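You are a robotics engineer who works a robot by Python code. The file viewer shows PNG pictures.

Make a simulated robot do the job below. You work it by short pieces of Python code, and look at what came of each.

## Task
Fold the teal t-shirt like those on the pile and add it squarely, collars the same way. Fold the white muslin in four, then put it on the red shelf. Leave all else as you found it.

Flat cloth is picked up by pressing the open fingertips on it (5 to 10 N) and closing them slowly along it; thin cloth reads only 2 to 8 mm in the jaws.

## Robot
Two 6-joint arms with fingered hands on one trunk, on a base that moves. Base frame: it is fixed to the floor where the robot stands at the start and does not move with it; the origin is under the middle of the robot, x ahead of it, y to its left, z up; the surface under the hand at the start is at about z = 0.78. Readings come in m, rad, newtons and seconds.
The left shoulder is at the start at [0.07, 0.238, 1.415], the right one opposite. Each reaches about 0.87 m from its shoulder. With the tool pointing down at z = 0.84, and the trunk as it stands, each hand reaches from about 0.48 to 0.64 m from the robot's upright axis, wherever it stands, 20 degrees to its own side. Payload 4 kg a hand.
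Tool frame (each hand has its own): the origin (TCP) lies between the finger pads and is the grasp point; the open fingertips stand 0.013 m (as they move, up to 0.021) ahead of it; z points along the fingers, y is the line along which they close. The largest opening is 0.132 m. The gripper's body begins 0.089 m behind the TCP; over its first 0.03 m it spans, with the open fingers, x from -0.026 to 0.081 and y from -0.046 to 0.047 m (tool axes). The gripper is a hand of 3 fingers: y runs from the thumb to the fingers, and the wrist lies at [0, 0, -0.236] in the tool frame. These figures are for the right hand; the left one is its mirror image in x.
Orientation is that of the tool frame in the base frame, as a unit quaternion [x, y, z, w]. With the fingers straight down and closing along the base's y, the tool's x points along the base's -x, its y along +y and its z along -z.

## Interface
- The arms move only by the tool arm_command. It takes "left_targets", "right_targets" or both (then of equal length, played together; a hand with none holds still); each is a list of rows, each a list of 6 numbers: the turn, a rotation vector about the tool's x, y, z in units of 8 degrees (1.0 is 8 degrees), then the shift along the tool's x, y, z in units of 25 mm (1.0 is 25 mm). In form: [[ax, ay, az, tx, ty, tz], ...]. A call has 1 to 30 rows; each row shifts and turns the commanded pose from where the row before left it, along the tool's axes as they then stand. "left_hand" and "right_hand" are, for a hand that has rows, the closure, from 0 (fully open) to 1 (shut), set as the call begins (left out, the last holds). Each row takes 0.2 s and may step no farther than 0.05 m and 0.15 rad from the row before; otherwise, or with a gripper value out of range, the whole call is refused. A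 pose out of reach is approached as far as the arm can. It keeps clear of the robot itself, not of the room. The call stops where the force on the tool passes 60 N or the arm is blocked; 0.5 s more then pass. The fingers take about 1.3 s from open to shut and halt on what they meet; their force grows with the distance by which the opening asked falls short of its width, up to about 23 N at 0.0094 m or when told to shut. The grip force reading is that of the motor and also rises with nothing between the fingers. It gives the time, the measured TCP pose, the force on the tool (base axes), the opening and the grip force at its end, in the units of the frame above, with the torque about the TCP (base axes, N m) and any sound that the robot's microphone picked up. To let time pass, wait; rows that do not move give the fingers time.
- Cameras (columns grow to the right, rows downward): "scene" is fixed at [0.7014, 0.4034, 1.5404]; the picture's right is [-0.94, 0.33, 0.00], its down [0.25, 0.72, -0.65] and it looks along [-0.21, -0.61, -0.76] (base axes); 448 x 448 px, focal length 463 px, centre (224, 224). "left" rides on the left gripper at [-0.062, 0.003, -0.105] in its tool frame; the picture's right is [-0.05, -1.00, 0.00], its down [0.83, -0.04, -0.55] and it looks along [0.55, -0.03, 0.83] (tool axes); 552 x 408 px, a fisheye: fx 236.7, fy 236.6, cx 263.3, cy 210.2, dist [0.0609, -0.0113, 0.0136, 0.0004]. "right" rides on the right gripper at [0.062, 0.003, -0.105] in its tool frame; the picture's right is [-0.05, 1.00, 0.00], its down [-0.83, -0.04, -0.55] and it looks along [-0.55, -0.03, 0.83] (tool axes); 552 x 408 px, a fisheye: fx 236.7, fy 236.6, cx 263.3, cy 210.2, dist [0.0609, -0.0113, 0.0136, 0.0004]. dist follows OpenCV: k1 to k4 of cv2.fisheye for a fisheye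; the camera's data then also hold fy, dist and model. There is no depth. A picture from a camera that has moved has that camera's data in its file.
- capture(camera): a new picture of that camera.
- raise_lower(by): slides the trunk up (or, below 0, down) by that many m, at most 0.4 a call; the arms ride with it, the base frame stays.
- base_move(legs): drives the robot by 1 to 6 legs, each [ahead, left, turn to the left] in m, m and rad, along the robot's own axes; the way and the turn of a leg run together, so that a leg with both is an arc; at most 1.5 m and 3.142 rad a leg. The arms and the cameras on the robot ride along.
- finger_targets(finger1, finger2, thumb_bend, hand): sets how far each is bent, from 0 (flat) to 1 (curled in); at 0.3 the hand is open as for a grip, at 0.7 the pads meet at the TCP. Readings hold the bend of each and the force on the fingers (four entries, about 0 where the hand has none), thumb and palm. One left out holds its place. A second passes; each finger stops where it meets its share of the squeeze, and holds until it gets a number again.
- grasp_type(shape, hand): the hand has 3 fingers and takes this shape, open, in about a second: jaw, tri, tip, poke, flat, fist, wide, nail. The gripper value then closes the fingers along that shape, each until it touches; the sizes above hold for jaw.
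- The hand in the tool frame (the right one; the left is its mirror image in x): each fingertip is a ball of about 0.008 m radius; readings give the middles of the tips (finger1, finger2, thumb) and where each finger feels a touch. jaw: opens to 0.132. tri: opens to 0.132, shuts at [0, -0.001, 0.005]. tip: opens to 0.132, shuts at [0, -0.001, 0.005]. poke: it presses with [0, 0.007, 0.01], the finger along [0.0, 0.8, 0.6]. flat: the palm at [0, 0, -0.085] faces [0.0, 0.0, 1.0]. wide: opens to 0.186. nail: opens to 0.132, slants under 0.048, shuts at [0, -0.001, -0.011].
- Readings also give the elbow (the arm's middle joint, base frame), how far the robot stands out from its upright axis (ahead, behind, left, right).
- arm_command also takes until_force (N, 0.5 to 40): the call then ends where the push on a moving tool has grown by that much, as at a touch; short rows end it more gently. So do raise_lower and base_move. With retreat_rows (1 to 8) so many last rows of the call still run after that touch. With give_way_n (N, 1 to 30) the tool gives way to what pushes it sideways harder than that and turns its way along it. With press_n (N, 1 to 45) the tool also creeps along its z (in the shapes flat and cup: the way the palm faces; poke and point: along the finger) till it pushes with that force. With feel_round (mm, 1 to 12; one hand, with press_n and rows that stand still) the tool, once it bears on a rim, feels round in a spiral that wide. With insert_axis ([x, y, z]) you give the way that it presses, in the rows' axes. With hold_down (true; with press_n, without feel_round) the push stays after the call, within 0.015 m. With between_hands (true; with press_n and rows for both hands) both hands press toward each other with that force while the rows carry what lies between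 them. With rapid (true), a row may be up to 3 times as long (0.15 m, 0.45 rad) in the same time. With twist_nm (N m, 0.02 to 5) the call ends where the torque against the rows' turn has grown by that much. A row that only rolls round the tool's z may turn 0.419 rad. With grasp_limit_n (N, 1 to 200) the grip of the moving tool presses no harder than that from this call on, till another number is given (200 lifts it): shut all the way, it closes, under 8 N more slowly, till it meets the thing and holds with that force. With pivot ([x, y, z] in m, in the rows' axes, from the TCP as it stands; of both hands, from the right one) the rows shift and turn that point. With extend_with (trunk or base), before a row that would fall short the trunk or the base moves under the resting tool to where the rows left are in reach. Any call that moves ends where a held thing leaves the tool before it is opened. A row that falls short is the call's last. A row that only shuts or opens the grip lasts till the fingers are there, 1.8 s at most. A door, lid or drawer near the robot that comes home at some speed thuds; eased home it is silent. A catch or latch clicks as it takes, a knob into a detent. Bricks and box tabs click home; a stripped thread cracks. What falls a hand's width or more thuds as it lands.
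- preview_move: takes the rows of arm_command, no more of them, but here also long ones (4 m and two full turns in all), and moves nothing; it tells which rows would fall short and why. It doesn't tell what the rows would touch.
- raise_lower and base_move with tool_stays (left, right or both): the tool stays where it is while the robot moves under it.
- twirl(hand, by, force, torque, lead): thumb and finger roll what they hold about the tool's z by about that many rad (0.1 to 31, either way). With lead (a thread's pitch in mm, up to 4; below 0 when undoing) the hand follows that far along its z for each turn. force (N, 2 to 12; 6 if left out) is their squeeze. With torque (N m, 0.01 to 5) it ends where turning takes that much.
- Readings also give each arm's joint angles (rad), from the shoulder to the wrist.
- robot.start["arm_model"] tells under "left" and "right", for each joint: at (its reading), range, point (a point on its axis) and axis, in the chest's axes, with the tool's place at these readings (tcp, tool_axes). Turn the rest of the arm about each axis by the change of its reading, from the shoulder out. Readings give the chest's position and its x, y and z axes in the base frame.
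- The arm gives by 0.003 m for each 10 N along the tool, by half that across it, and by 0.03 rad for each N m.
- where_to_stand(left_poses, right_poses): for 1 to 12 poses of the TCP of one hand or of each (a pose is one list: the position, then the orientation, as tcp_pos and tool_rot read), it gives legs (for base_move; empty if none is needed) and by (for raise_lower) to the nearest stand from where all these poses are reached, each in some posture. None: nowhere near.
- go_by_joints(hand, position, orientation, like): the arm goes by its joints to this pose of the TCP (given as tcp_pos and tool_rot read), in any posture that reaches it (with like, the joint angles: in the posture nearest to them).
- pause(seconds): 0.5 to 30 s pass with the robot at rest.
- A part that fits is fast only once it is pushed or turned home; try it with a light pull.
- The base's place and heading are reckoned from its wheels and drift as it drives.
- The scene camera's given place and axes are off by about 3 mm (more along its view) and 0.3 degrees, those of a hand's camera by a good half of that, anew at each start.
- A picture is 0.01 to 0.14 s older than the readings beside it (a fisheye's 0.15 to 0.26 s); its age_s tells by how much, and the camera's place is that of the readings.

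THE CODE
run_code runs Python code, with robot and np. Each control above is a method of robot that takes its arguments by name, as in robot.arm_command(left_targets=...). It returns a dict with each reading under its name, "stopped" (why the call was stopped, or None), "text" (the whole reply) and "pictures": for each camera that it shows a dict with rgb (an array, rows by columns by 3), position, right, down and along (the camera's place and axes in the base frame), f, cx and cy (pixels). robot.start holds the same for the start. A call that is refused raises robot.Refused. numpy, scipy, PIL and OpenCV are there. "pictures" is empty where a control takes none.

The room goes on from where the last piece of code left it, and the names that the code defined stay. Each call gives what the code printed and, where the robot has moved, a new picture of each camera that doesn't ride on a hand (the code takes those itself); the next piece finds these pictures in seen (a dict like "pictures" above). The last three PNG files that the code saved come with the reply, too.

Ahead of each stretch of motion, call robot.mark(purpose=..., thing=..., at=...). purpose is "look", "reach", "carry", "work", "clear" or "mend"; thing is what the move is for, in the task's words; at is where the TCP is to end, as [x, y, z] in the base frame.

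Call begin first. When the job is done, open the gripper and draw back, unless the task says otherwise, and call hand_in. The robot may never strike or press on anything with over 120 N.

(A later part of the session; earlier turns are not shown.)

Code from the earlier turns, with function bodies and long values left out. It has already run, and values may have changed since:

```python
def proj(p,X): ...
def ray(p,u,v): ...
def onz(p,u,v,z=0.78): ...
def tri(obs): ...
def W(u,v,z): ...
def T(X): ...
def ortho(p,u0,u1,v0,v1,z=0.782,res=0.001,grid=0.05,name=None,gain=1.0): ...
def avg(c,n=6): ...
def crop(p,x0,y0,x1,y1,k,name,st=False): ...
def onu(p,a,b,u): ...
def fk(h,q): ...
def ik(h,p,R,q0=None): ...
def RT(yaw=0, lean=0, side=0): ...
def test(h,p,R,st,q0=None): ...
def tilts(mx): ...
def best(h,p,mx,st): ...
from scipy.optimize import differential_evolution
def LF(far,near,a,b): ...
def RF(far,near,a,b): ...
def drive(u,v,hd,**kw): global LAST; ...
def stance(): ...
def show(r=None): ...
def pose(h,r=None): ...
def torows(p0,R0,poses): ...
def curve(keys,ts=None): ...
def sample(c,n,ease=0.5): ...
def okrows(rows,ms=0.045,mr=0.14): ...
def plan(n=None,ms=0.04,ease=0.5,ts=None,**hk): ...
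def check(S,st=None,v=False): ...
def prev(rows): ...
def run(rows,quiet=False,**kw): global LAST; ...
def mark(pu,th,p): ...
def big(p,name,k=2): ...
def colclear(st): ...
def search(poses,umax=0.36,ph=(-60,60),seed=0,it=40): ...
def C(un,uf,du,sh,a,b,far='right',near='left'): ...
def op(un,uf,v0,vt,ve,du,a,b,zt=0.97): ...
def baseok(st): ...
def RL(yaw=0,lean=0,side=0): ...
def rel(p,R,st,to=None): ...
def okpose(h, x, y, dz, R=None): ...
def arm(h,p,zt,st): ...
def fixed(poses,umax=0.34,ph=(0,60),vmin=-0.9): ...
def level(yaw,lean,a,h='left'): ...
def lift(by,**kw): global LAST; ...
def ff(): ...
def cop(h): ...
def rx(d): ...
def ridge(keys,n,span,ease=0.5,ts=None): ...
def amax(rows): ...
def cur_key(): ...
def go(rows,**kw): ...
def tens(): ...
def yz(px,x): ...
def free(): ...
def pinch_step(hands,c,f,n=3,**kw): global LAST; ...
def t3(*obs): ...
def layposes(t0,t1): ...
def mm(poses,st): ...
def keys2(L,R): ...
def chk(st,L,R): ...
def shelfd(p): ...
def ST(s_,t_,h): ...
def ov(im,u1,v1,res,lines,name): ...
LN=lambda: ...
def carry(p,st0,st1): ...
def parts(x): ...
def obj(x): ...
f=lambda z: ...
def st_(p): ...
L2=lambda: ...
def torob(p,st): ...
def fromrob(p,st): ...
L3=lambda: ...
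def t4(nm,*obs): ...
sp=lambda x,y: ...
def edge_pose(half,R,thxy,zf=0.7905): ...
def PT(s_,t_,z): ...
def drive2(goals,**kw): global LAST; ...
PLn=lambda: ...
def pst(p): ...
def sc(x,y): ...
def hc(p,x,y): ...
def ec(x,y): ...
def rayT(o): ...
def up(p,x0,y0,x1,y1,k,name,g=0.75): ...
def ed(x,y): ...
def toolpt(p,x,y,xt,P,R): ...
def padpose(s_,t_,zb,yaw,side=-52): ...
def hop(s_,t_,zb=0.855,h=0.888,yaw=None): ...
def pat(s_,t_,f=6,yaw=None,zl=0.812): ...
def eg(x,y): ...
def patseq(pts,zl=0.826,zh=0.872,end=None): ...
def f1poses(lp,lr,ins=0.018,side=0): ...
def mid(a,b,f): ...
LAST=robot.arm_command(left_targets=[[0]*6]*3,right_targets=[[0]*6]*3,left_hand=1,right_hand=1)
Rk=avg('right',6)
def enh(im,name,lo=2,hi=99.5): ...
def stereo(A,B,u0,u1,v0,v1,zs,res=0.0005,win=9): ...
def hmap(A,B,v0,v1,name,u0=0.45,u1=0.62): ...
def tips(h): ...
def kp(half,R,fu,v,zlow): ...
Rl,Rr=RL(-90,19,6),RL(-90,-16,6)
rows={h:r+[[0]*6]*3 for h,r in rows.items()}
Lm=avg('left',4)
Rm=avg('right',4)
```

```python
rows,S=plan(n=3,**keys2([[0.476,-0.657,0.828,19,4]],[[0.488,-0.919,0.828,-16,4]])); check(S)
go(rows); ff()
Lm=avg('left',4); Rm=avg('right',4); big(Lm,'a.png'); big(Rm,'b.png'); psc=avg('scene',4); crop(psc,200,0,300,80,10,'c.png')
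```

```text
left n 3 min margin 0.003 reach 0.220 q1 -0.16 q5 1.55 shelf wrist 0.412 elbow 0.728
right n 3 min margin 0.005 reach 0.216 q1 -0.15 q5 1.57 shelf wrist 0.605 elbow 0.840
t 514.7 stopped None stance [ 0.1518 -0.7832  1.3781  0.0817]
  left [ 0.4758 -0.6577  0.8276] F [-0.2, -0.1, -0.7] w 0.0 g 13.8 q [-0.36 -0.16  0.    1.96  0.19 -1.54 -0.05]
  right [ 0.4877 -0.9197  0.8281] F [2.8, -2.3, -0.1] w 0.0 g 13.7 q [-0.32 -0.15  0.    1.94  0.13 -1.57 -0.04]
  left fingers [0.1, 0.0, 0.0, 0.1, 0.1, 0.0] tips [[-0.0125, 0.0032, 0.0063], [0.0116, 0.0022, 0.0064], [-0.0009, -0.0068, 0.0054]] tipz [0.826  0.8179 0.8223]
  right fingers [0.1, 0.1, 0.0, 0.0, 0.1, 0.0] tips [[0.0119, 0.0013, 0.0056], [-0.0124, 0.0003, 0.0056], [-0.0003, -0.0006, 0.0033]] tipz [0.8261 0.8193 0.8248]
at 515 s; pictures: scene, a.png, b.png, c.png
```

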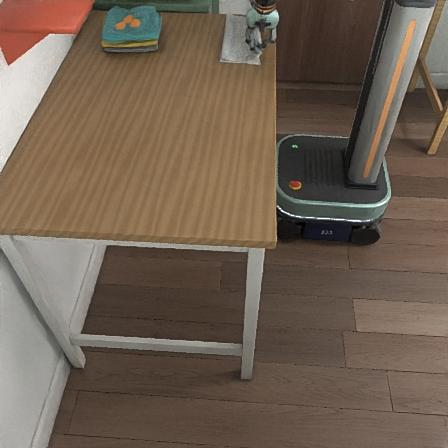

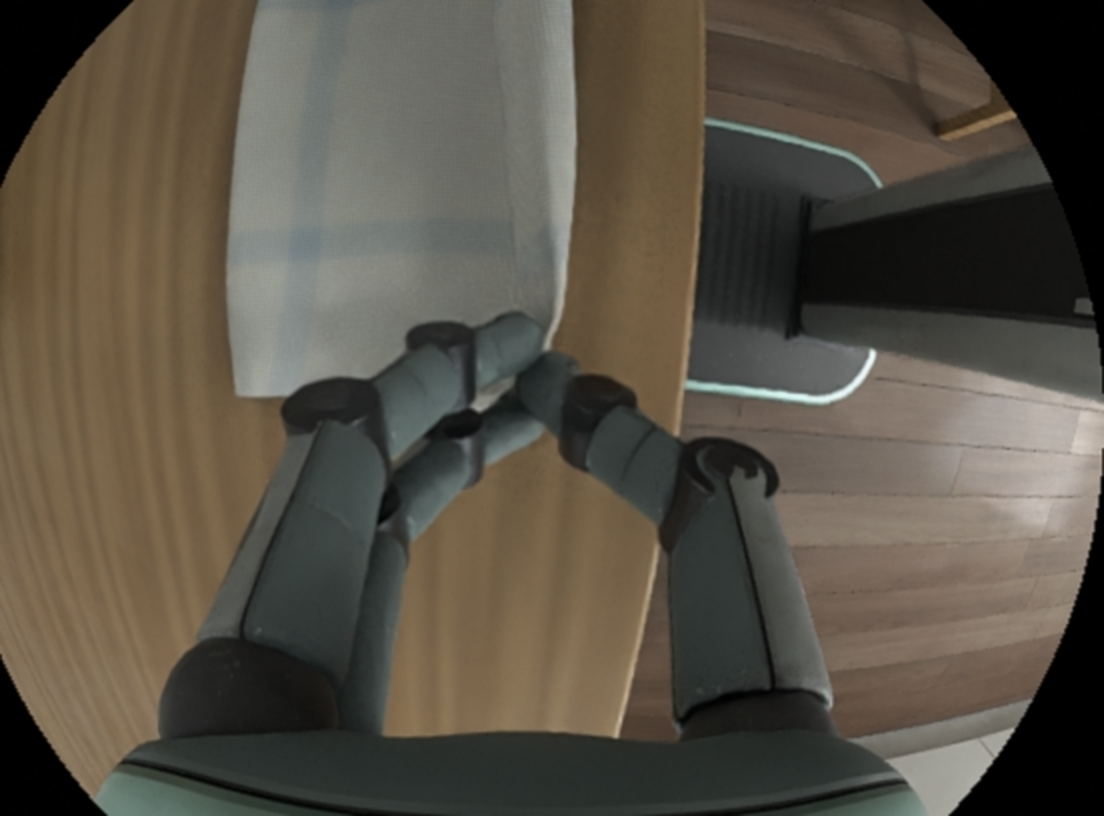

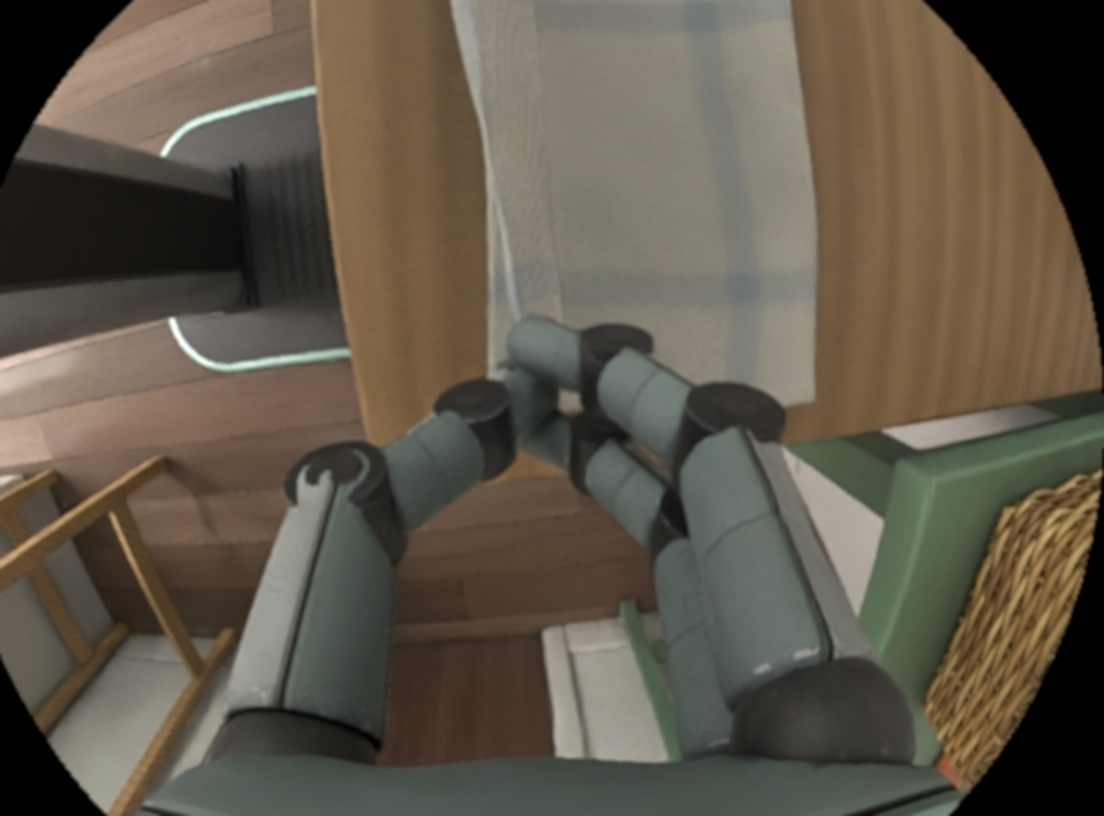

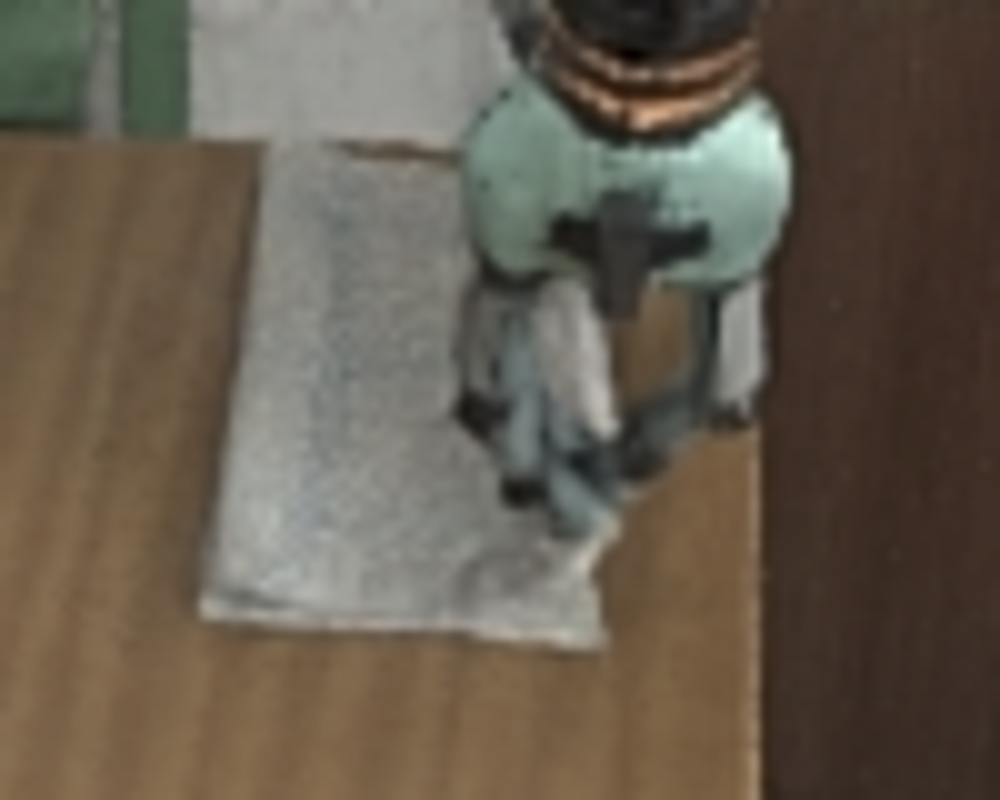

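```python
mark('mend','white muslin',(0.705,-0.917,0.87))
rows,S=plan(ms=0.02,**keys2([[0.50,-0.655,0.87,19,-2],[0.56,-0.653,0.905,18,-8],[0.63,-0.653,0.91,15,-5],[0.695,-0.653,0.872,10,2]],[[0.512,-0.917,0.87,-17,-2],[0.572,-0.915,0.905,-17,-8],[0.64,-0.915,0.91,-14,-5],[0.705,-0.915,0.872,-9,2]])); check(S)
go(rows); ff()
Lm=avg('left',4); Rm=avg('right',4); big(Lm,'a.png'); big(Rm,'b.png'); psc=avg('scene',4); crop(psc,150,0,290,80,8,'c.png')
```

```text
left n 18 min margin 0.002 reach 0.092 q1 -0.16 q5 1.99 shelf wrist 0.204 elbow 0.503
right n 18 min margin 0.003 reach 0.084 q1 -0.15 q5 1.99 shelf wrist 0.460 elbow 0.661
t 518.8 stopped None stance [ 0.1518 -0.7832  1.3781  0.0817]
  left [ 0.6956 -0.6519  0.8715] F [-0.2, -0.2, -0.3] w 0.0 g 14.1 q [ 0.38 -0.16  0.    1.32  0.02 -1.66  0.06]
  right [ 0.7051 -0.9134  0.8725] F [2.3, -1.7, 0.4] w 0.0 g 13.4 q [ 0.41 -0.16  0.    1.27  0.   -1.64  0.06]
  left fingers [0.0, 0.0, 0.0, 0.0, 0.1, 0.0] tips [[-0.0125, 0.0032, 0.0063], [0.0116, 0.0022, 0.0064], [-0.0009, -0.0068, 0.0054]] tipz [0.8675 0.8633 0.8661]
  right fingers [0.0, 0.0, 0.0, 0.0, 0.1, 0.1] tips [[0.0118, 0.003, 0.0046], [-0.0126, 0.001, 0.0034], [0.0001, -0.0018, 0.0026]] tipz [0.8698 0.8673 0.8699]
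at 521 s; pictures: scene, a.png, b.png, c.png
```

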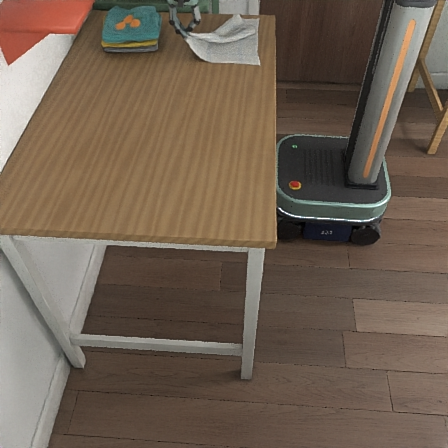

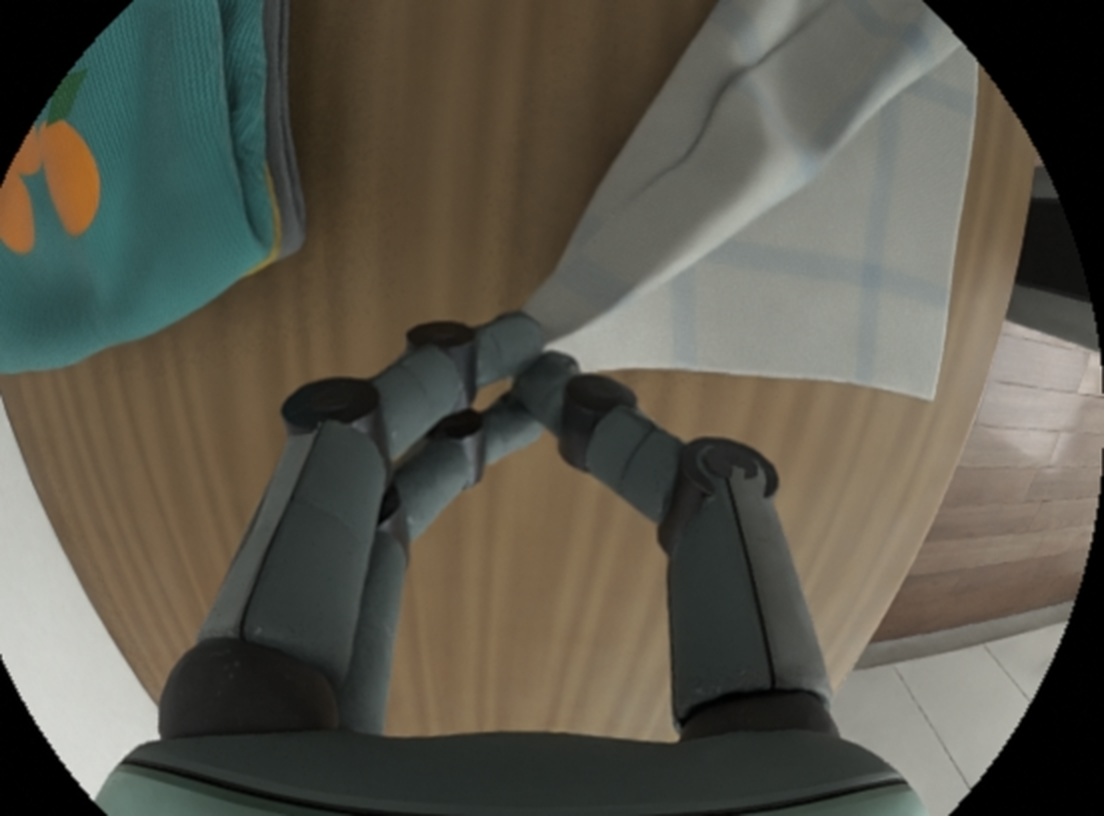

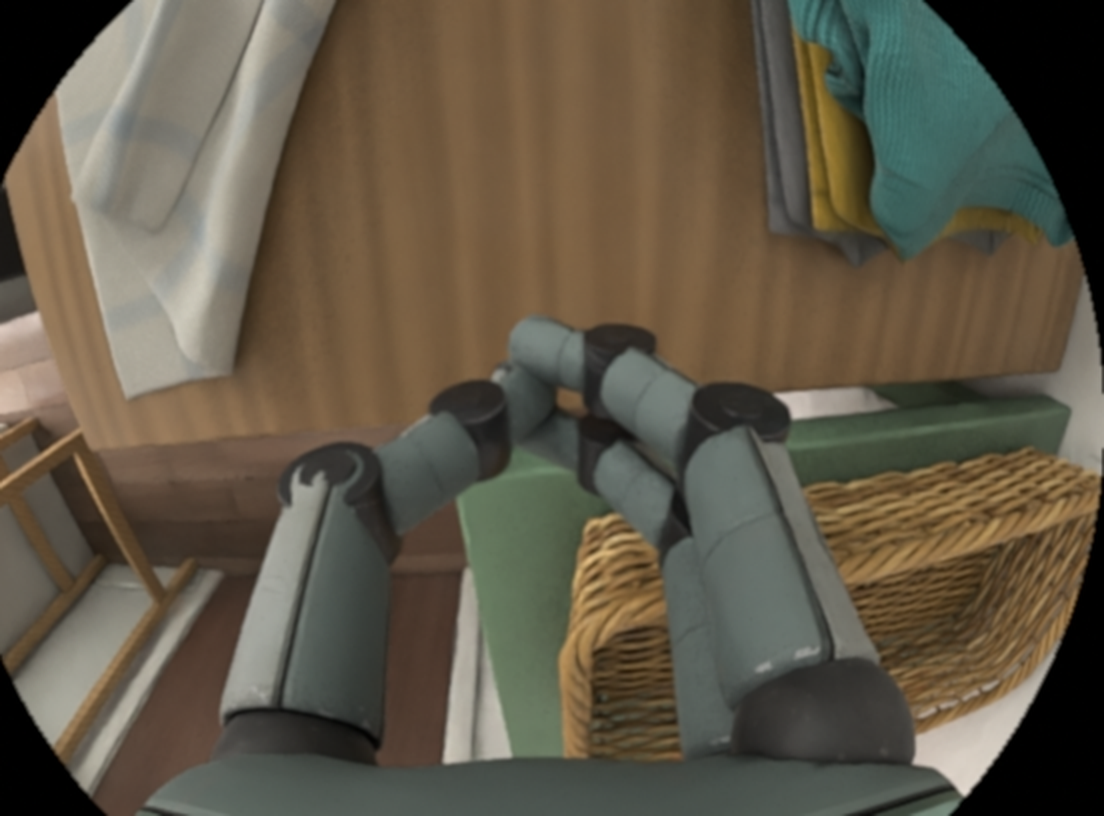

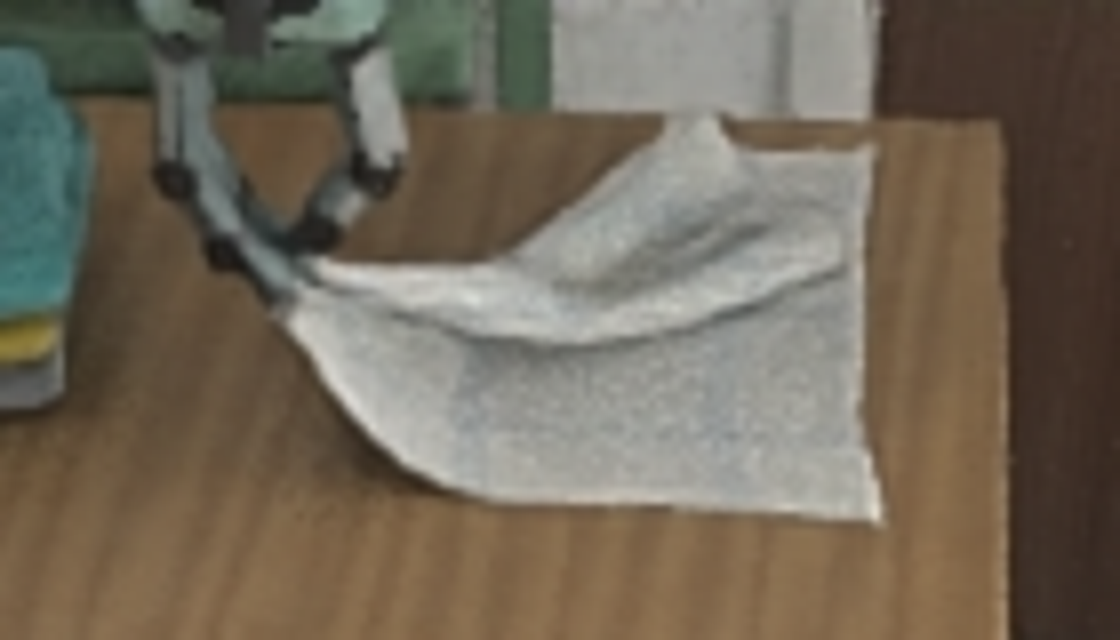

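```python
for xy in ((410,91),(431,153),(447,150)): print('rack foot',T(onz(psc,*xy,z=0)))
print(LAST['stands out'],LAST['trunk travel left (down, up)'])
enh(ortho(Lm,0.40,0.82,-0.98,-0.58,z=0.783,res=0.0005),'a.png',10); enh(ortho(Rm,0.40,0.82,-0.98,-0.58,z=0.783,res=0.0005),'b.png',10)
big(Rk,'c.png')
def gposes(sd,dy,vc,ue=0.427):
    P=[]
    for u,z,s2,dv in ((ue-0.02,0.765,sd,0),(ue-0.015,0.79,sd,0),(ue-0.01,1.09,sd+15,vc),(ue+0.19,0.915,sd-10,vc),(ue+0.03,0.806,sd,vc),(ue-0.03,0.82,sd,vc)):
        P+=[('left',np.array([u,-0.655+dv,z]),RL(-90-dy,0,s2)),('right',np.array([u,-0.922+dv,z]),RL(-90+dy,0,s2))]
    return P
for sd,dy in ((55,20),(55,24),(65,20),(45,26)):
    print(sd,dy,end=' ')
    P=gposes(sd,dy,0)
    r=differential_evolution(lambda x:-mm(P,[x[0],-0.7885,x[1],0]),[(-0.3,0.15),(1.2,1.49)],seed=0,maxiter=30); print(r.x,[round(float(arm(h,p,R[:,2],np.array([r.x[0],-0.7885,r.x[1],0]))['m']),3) for h,p,R in P[::2]])
```

```text
rack foot [-0.438  -1.7399  0.    ]
rack foot [-0.4371 -1.1969  0.    ]
rack foot [-0.5231 -1.2254  0.    ]
[0.6, 0.26, 0.3, 0.3] [-0.824, 0.116]
55 20 [-0.0945  1.4712] [0.005, 0.026, 0.005, 0.005, 0.019, 0.043]
55 24 [-0.0839  1.4606] [0.018, 0.038, 0.017, 0.017, 0.032, 0.052]
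65 20 [-0.1249  1.4251] [0.01, 0.031, 0.01, 0.01, 0.023, 0.049]
45 26 [-0.0539  1.4899] [0.021, 0.041, 0.014, 0.014, 0.035, 0.045]
at 521 s; pictures: a.png, b.png, c.png
```

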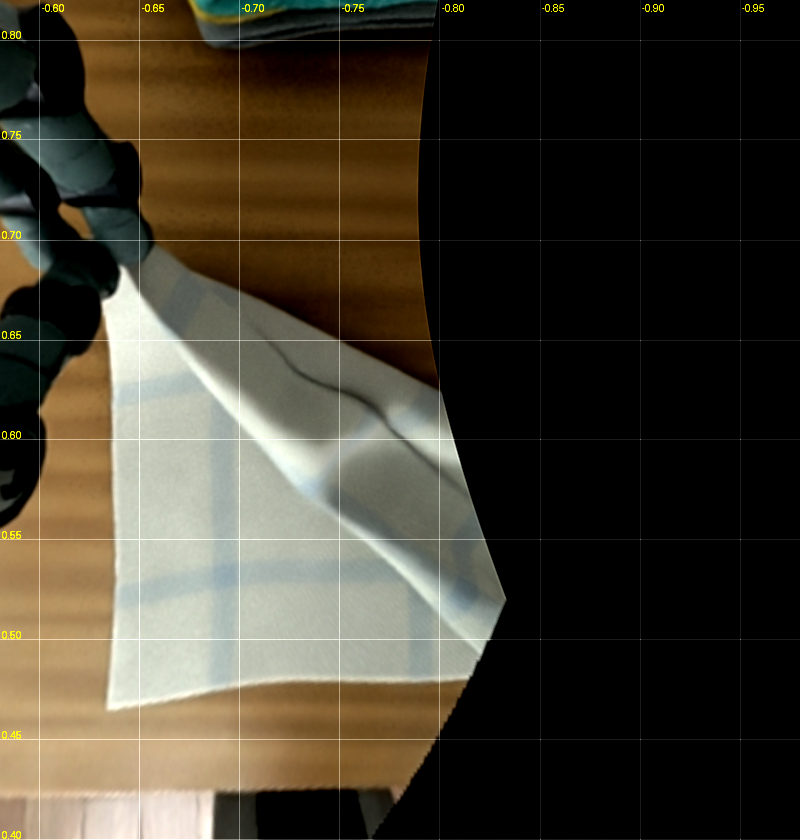

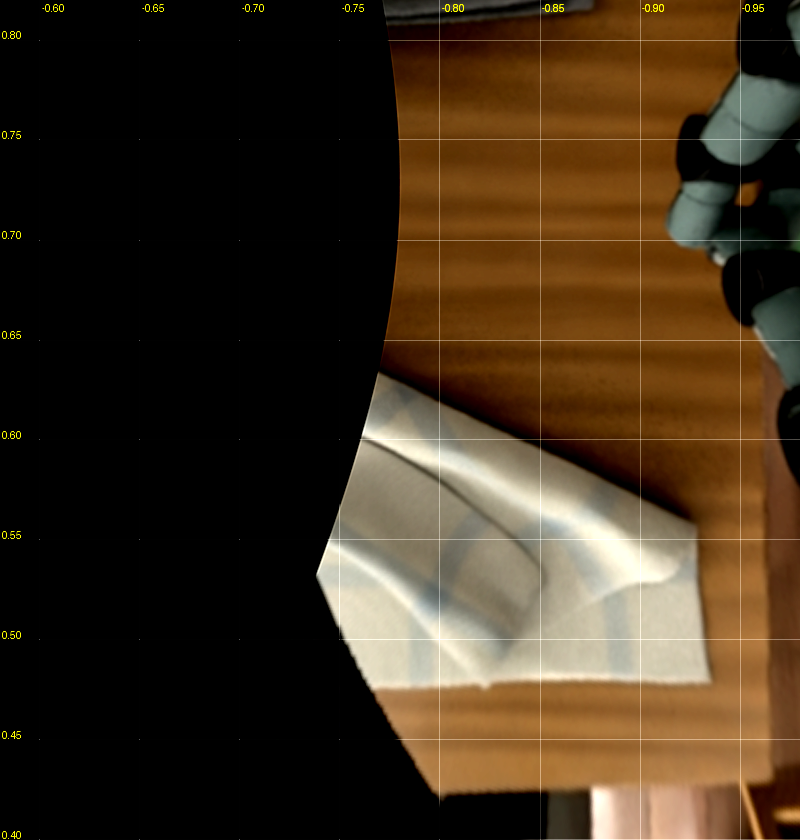

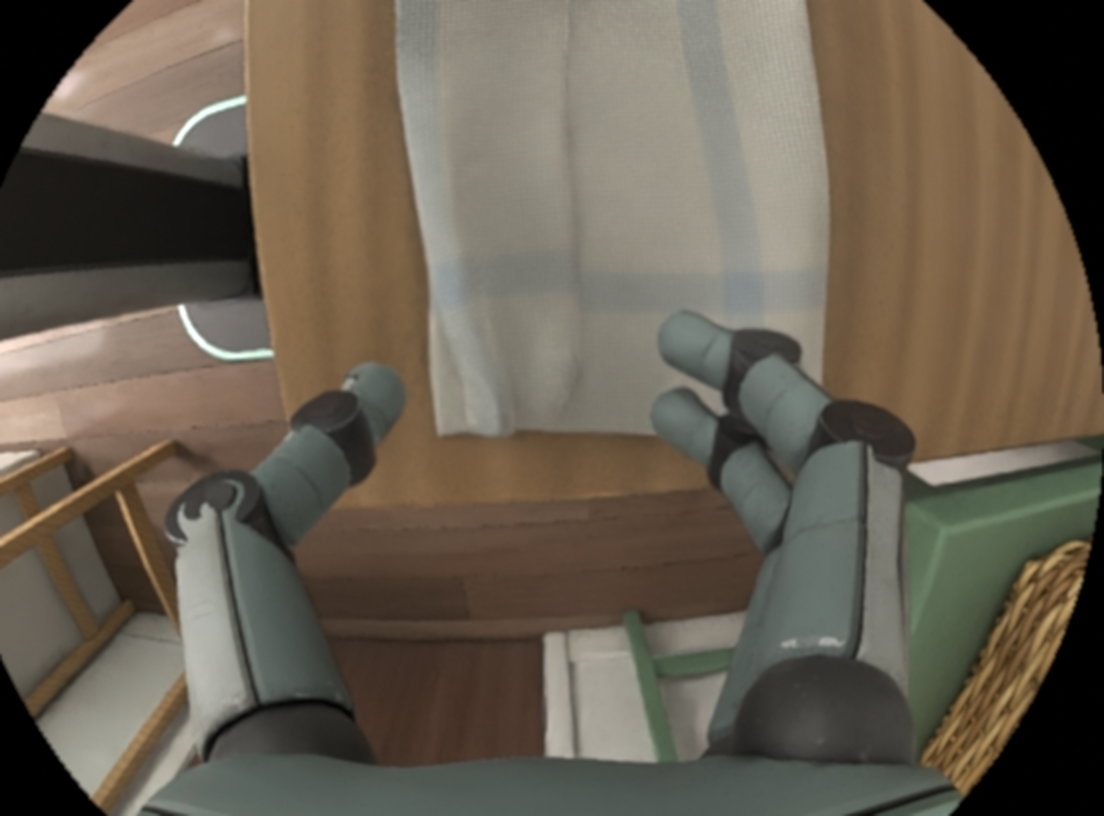

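```python
mark('mend','white muslin',(0.722,-0.652,0.805))
rows,S=plan(ms=0.03,**keys2([[0.718,-0.652,0.835,8,2],[0.726,-0.652,0.805,7,2]],[[0.63,-0.914,0.865,-12,0],[0.545,-0.912,0.835,-15,0]])); check(S)
go(rows,right_hand=0.8)
rows,S=plan(n=5,left=[((0.722,-0.650,0.822),RL(-90,8,2))]); check(S)
go(rows,left_hand=0.62); ff()
Lm=avg('left',4); Rm=avg('right',4); big(Lm,'a.png'); big(Rm,'b.png'); psc=avg('scene',4); crop(psc,150,0,290,80,8,'c.png')
```

```text
left n 7 min margin 0.012 reach 0.030 q1 -0.15 q5 1.61 shelf wrist 0.178 elbow 0.461
right n 7 min margin 0.004 reach 0.096 q1 -0.16 q5 1.73 shelf wrist 0.466 elbow 0.670
t 523.4 stopped None stance [ 0.1518 -0.7832  1.3781  0.0817]
  left [ 0.7262 -0.6516  0.8056] F [-0.3, -0.2, 0.0] w 0.0 g 14.1 q [ 0.53 -0.14  0.    0.88  0.   -1.37  0.08]
  right [ 0.5448 -0.9121  0.8346] F [2.5, -2.4, 0.6] w 0.0254 g 0.1 q [-0.09 -0.16  0.    1.76  0.1  -1.68 -0.01]
left n 5 min margin 0.024 reach 0.032 q1 -0.14 q5 1.42 shelf wrist 0.177 elbow 0.462
t 525.0 stopped None stance [ 0.1518 -0.7832  1.3781  0.0817]
  left [ 0.7214 -0.6499  0.8209] F [-0.3, -0.1, -0.6] w 0.0496 g 0.1 q [ 0.48 -0.14  0.    1.    0.   -1.44  0.07]
  right [ 0.5449 -0.9125  0.8347] F [2.4, -2.0, 0.4] w 0.0254 g 0.1 q [-0.09 -0.16  0.    1.76  0.1  -1.68 -0.01]
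  left fingers [0.1, 0.0, 0.0, 0.0, 0.0, 0.0] tips [[-0.0121, 0.0327, 0.0052], [0.0124, 0.0336, 0.0057], [0.0002, -0.0344, 0.005]] tipz [0.8186 0.8149 0.8146]
  right fingers [0.1, 0.1, 0.0, 0.0, 0.1, 0.0] tips [[0.0121, 0.0203, 0.0063], [-0.0119, 0.0206, 0.0043], [0.0002, -0.0222, 0.0039]] tipz [0.8317 0.8274 0.831 ]
at 525 s; pictures: scene, a.png, b.png, c.png
```

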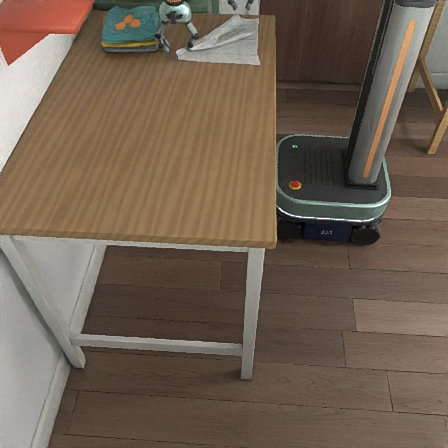

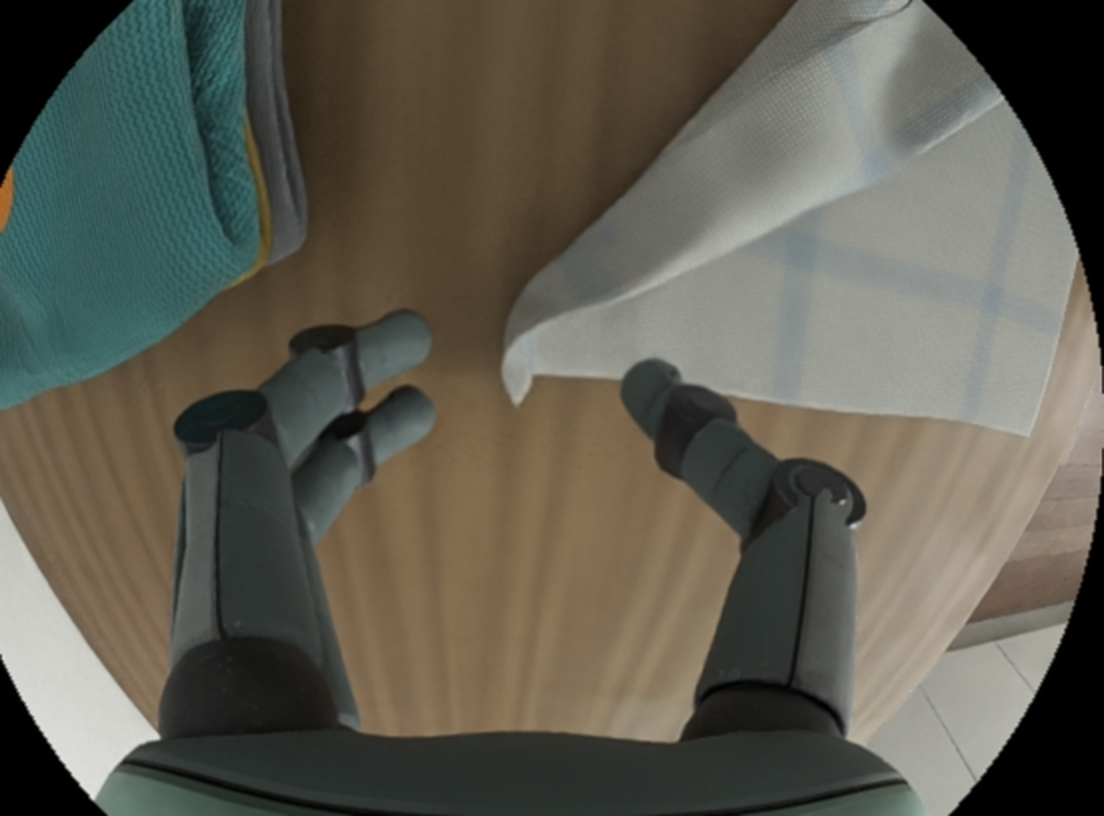

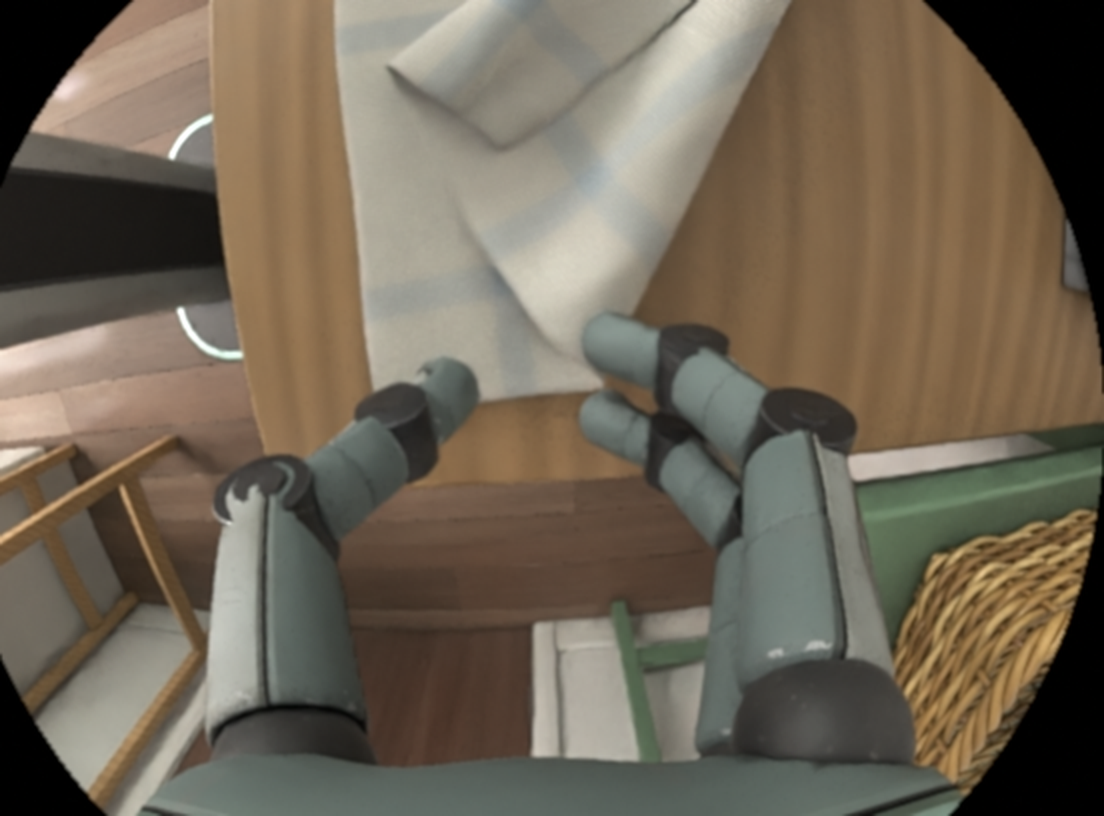

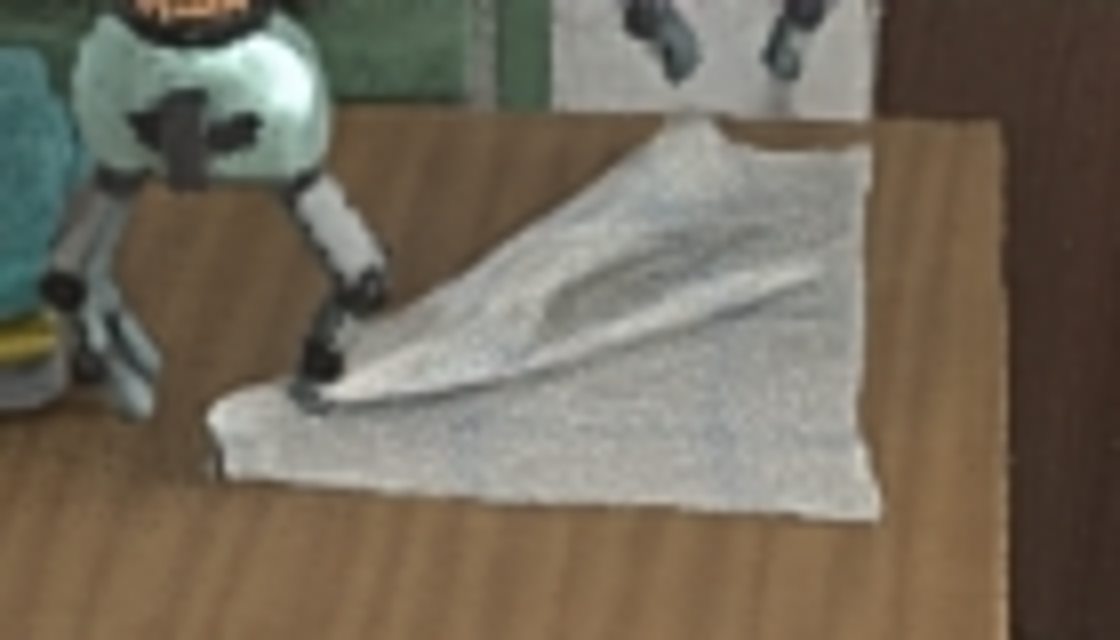

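```python
def thp(half,R,u,v,z):
    "TCP that puts the thumb ball centre at (u,v,z)"
    return np.array([u,v,z])-R@np.array([0,-half,0.004])
Rl,Rr=RL(-90,18,9),RL(-90,-17,9)
mark('mend','white muslin',thp(0.022,Rr,0.532,-0.91,0.793))
rows,S=plan(ms=0.035,ts=[0,0.3,0.75,1],left=[((0.685,-0.648,0.86),RL(-90,11,3)),(thp(0.022,Rl,0.535,-0.655,0.83),Rl),(thp(0.022,Rl,0.522,-0.655,0.794),Rl)],right=[((0.548,-0.912,0.832),RL(-90,-16,3)),(thp(0.022,Rr,0.532,-0.91,0.815),Rr),(thp(0.022,Rr,0.532,-0.91,0.795),Rr)]); check(S)
go(rows,left_hand=0.8)
LAST=robot.arm_command(left_targets=[[0]*6]*2,right_targets=[[0]*6]*2,press_n=3); show(); ff()
Lm=avg('left',3); Rm=avg('right',3); big(Lm,'a.png'); big(Rm,'b.png')
```

```text
left n 14 min margin 0.009 reach 0.051 q1 -0.14 q5 1.62 shelf wrist 0.183 elbow 0.477
right n 14 min margin 0.006 reach 0.175 q1 -0.15 q5 1.67 shelf wrist 0.552 elbow 0.780
t 528.2 stopped None stance [ 0.1518 -0.7832  1.3781  0.0817]
  left [ 0.543  -0.6523  0.8014] F [0.0, -0.1, -0.2] w 0.026 g 0.1 q [-0.2  -0.12  0.    1.75  0.21 -1.4  -0.03]
  right [ 0.5532 -0.9122  0.8021] F [2.4, -2.0, 0.2] w 0.0254 g 0.0 q [-0.17 -0.13  0.    1.73  0.17 -1.4  -0.03]
t 529.1 stopped None stance [ 0.1518 -0.7832  1.3781  0.0817]
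  left [ 0.5435 -0.6523  0.7996] F [-0.1, -0.2, -0.4] w 0.026 g 0.1 q [-0.2  -0.12  0.    1.74  0.21 -1.39 -0.03]
  right [ 0.5536 -0.9112  0.8004] F [2.6, -2.2, 0.0] w 0.0254 g 0.0 q [-0.17 -0.13  0.    1.72  0.17 -1.39 -0.03]
  left fingers [0.0, 0.0, 0.0, 0.0, 0.0, 0.0] tips [[-0.0123, 0.0213, 0.0051], [0.0113, 0.0219, 0.005], [0.0002, -0.0218, 0.0036]] tipz [0.802  0.7947 0.7929]
  right fingers [0.0, 0.1, 0.1, 0.0, 0.1, 0.0] tips [[0.0121, 0.0203, 0.0063], [-0.0119, 0.0206, 0.0043], [0.0002, -0.0222, 0.0039]] tipz [0.8012 0.7961 0.7933]
at 529 s; pictures: scene, a.png, b.png
```

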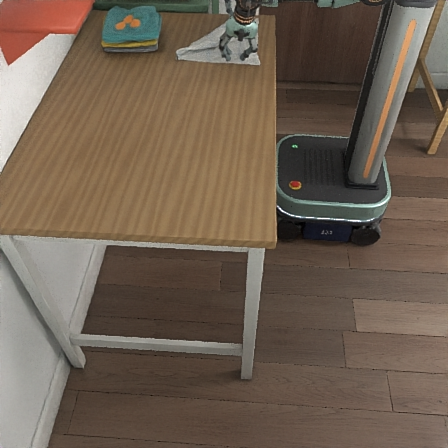

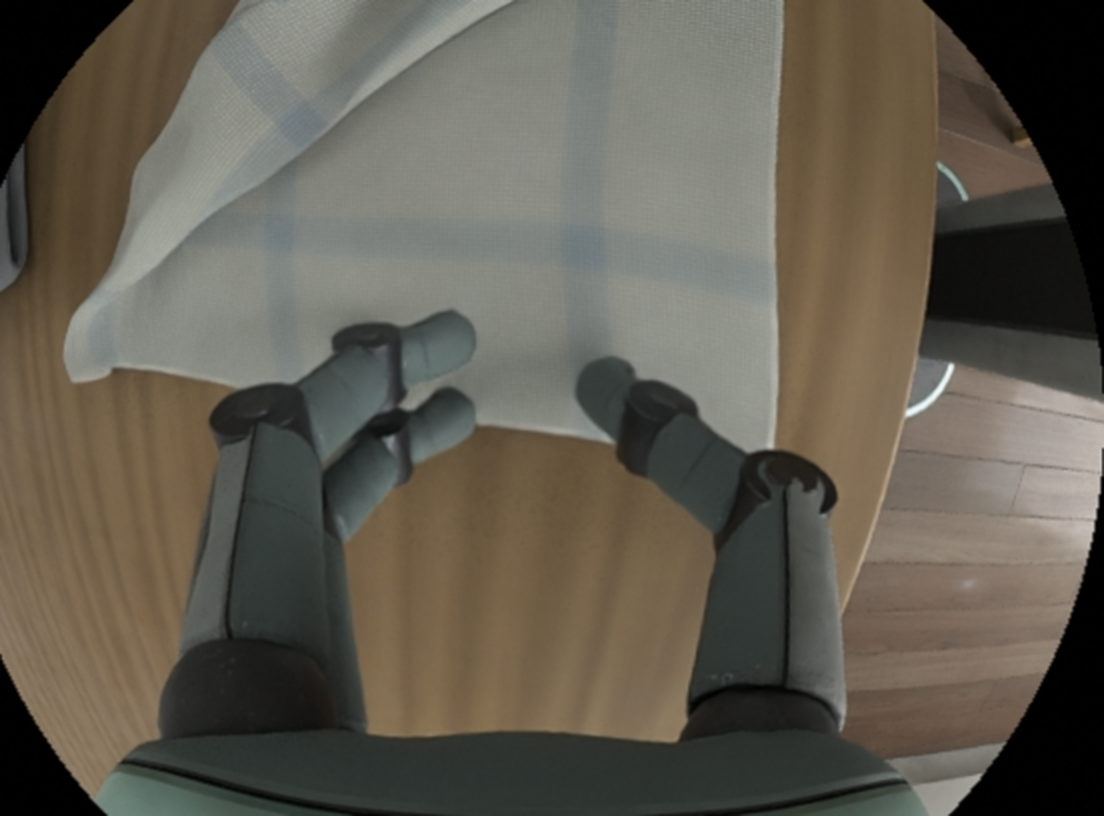

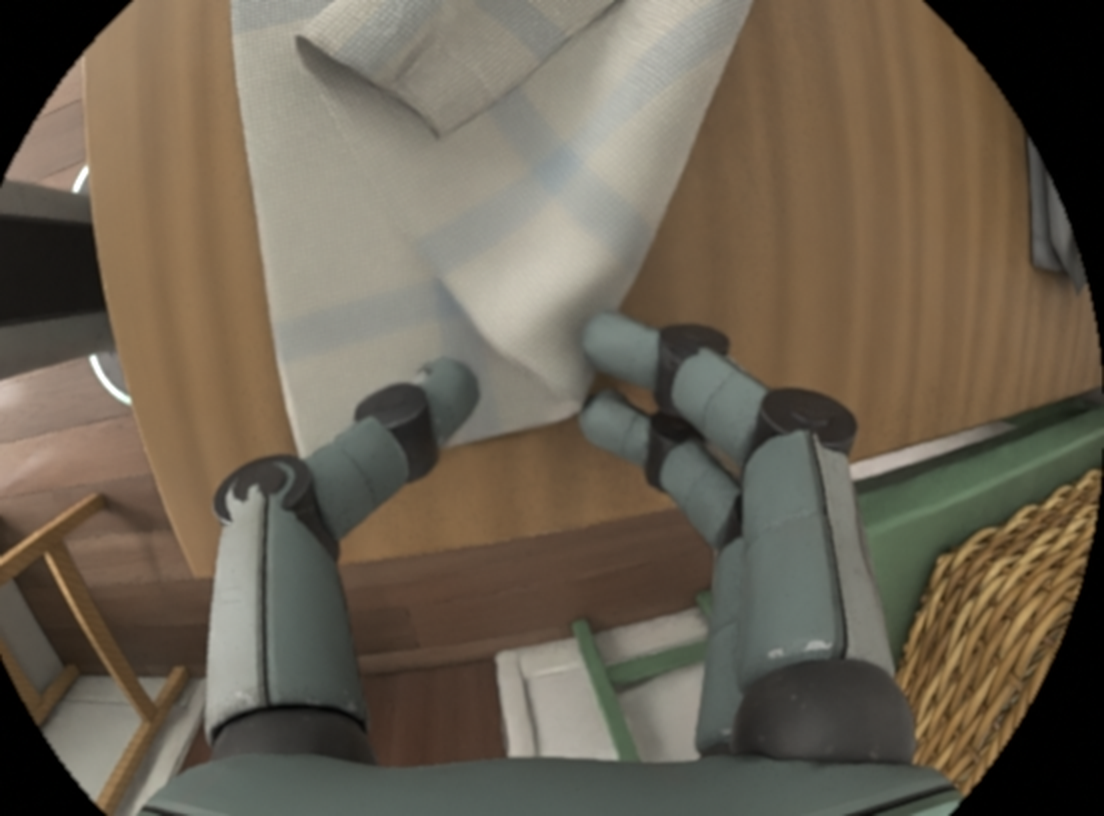

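```python
(pl0,Rl),(pr0,Rr)=pose('left'),pose('right')
Sl=[(pl0+[0,0,-0.0025],Rl)]*3+[(pl0+[-0.078*f,0.001*f,-0.0025],Rl) for f in np.array([.06,.17,.32,.5,.68,.83,.94,1])]
Sr=[(pr0+[0,0,-0.0028],Rr)]*3+[(pr0+[-0.085*f,0.001*f,-0.0028],Rr) for f in np.array([.06,.17,.32,.5,.68,.83,.94,1])]
rows={'left':torows(pl0,Rl,Sl),'right':torows(pr0,Rr,Sr)}; check({'left':Sl,'right':Sr})
mark('mend','white muslin',Sr[-1][0])
go(rows,press_n=3); ff()
Lm=avg('left',3); Rm=avg('right',3)
enh(ortho(Lm,0.36,0.60,-0.80,-0.58,z=0.782,res=0.0003,grid=0.02),'a.png',10); enh(ortho(Rm,0.36,0.60,-0.99,-0.77,z=0.782,res=0.0003,grid=0.02),'b.png',10)
psc=avg('scene',4); crop(psc,170,0,310,80,8,'c.png')
```

```text
left n 11 min margin 0.008 reach 0.177 q1 -0.14 q5 1.38 shelf wrist 0.366 elbow 0.678
right n 11 min margin 0.001 reach 0.172 q1 -0.17 q5 1.38 shelf wrist 0.574 elbow 0.806
Traceback (most recent call last):
  File "code222", line 7, in <module>
    go(rows,press_n=3); ff()
    ~~^^^^^^^^^^^^^^^^
  File "code41", line 4, in go
    assert t.startswith('every'),t[:500]
           ~~~~~~~~~~~~^^^^^^^^^
AssertionError: right hand would fall short: row 10, 11 (row 10: the arm would meet the robot's body; short by 0.004 m and 0.0 rad; the last pose is in reach with the trunk moved by 0.05 m; with extend_with the robot looks for a place from which the rows are in reach)
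left fingertips at the last pose, as now bent (base frame): [[0.188, -0.801, 0.8], [0.197, -0.78, 0.792], [0.153, -0.776, 0.79]]
right fingertips at the last pose, as now bent (base frame): [[0.101, -1.018, 0.799], [0.092, -1.039, 0.792], [0.058,
at 529 s; pictures: scene
```

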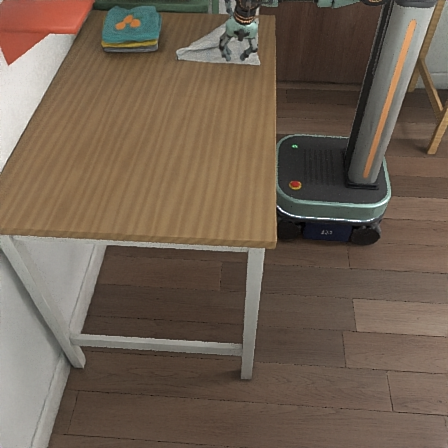

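```python
F=np.array([0,0,0,.06,.17,.32,.5,.68,.83,.94,1])
Sl=[];Sr=[]
for f in F:
    Rl,Rr=RL(-90,18+1.5*f,9+f),RL(-90,-17-3*f,9+f)
    Sl.append((thp(0.022,Rl,0.522-0.078*f,-0.655,0.7902),Rl)); Sr.append((thp(0.022,Rr,0.532-0.085*f,-0.91,0.7902),Rr))
rows={'left':torows(*pose('left'),Sl),'right':torows(*pose('right'),Sr)}; check({'left':Sl,'right':Sr})
go(rows,press_n=3); ff()
Lm=avg('left',3); Rm=avg('right',3)
enh(ortho(Lm,0.36,0.60,-0.80,-0.58,z=0.782,res=0.0003,grid=0.02),'a.png',10); enh(ortho(Rm,0.36,0.60,-0.99,-0.77,z=0.782,res=0.0003,grid=0.02),'b.png',10)
psc=avg('scene',4); crop(psc,170,0,310,80,8,'c.png')
```

```text
left n 11 min margin 0.010 reach 0.177 q1 -0.13 q5 1.39 shelf wrist 0.367 elbow 0.678
right n 11 min margin 0.014 reach 0.172 q1 -0.12 q5 1.39 shelf wrist 0.574 elbow 0.805
t 531.8 stopped None stance [ 0.1519 -0.7832  1.3783  0.0817]
  left [ 0.4682 -0.6547  0.7987] F [3.5, -1.5, 10.0] w 0.0257 g 0.1 q [-0.44 -0.13  0.    1.92  0.24 -1.31 -0.07]
  right [ 0.4729 -0.9111  0.7982] F [7.1, -3.4, 11.1] w 0.0257 g 0.0 q [-0.43 -0.12  0.    1.91  0.25 -1.32 -0.07]
  left fingers [0.0, 0.0, 0.1, 0.0, 10.3, 0.0] tips [[-0.0123, 0.0213, 0.0051], [0.0113, 0.0219, 0.005], [-0.0001, -0.0211, 0.0031]] tipz [0.8017 0.7939 0.7924]
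  right fingers [0.1, 0.0, 0.1, 0.1, 11.3, 0.1] tips [[0.0121, 0.0203, 0.0063], [-0.0119, 0.0206, 0.0043], [-0.0005, -0.0202, 0.0029]] tipz [0.7998 0.7936 0.792 ]
at 532 s; pictures: scene, a.png, b.png, c.png
```

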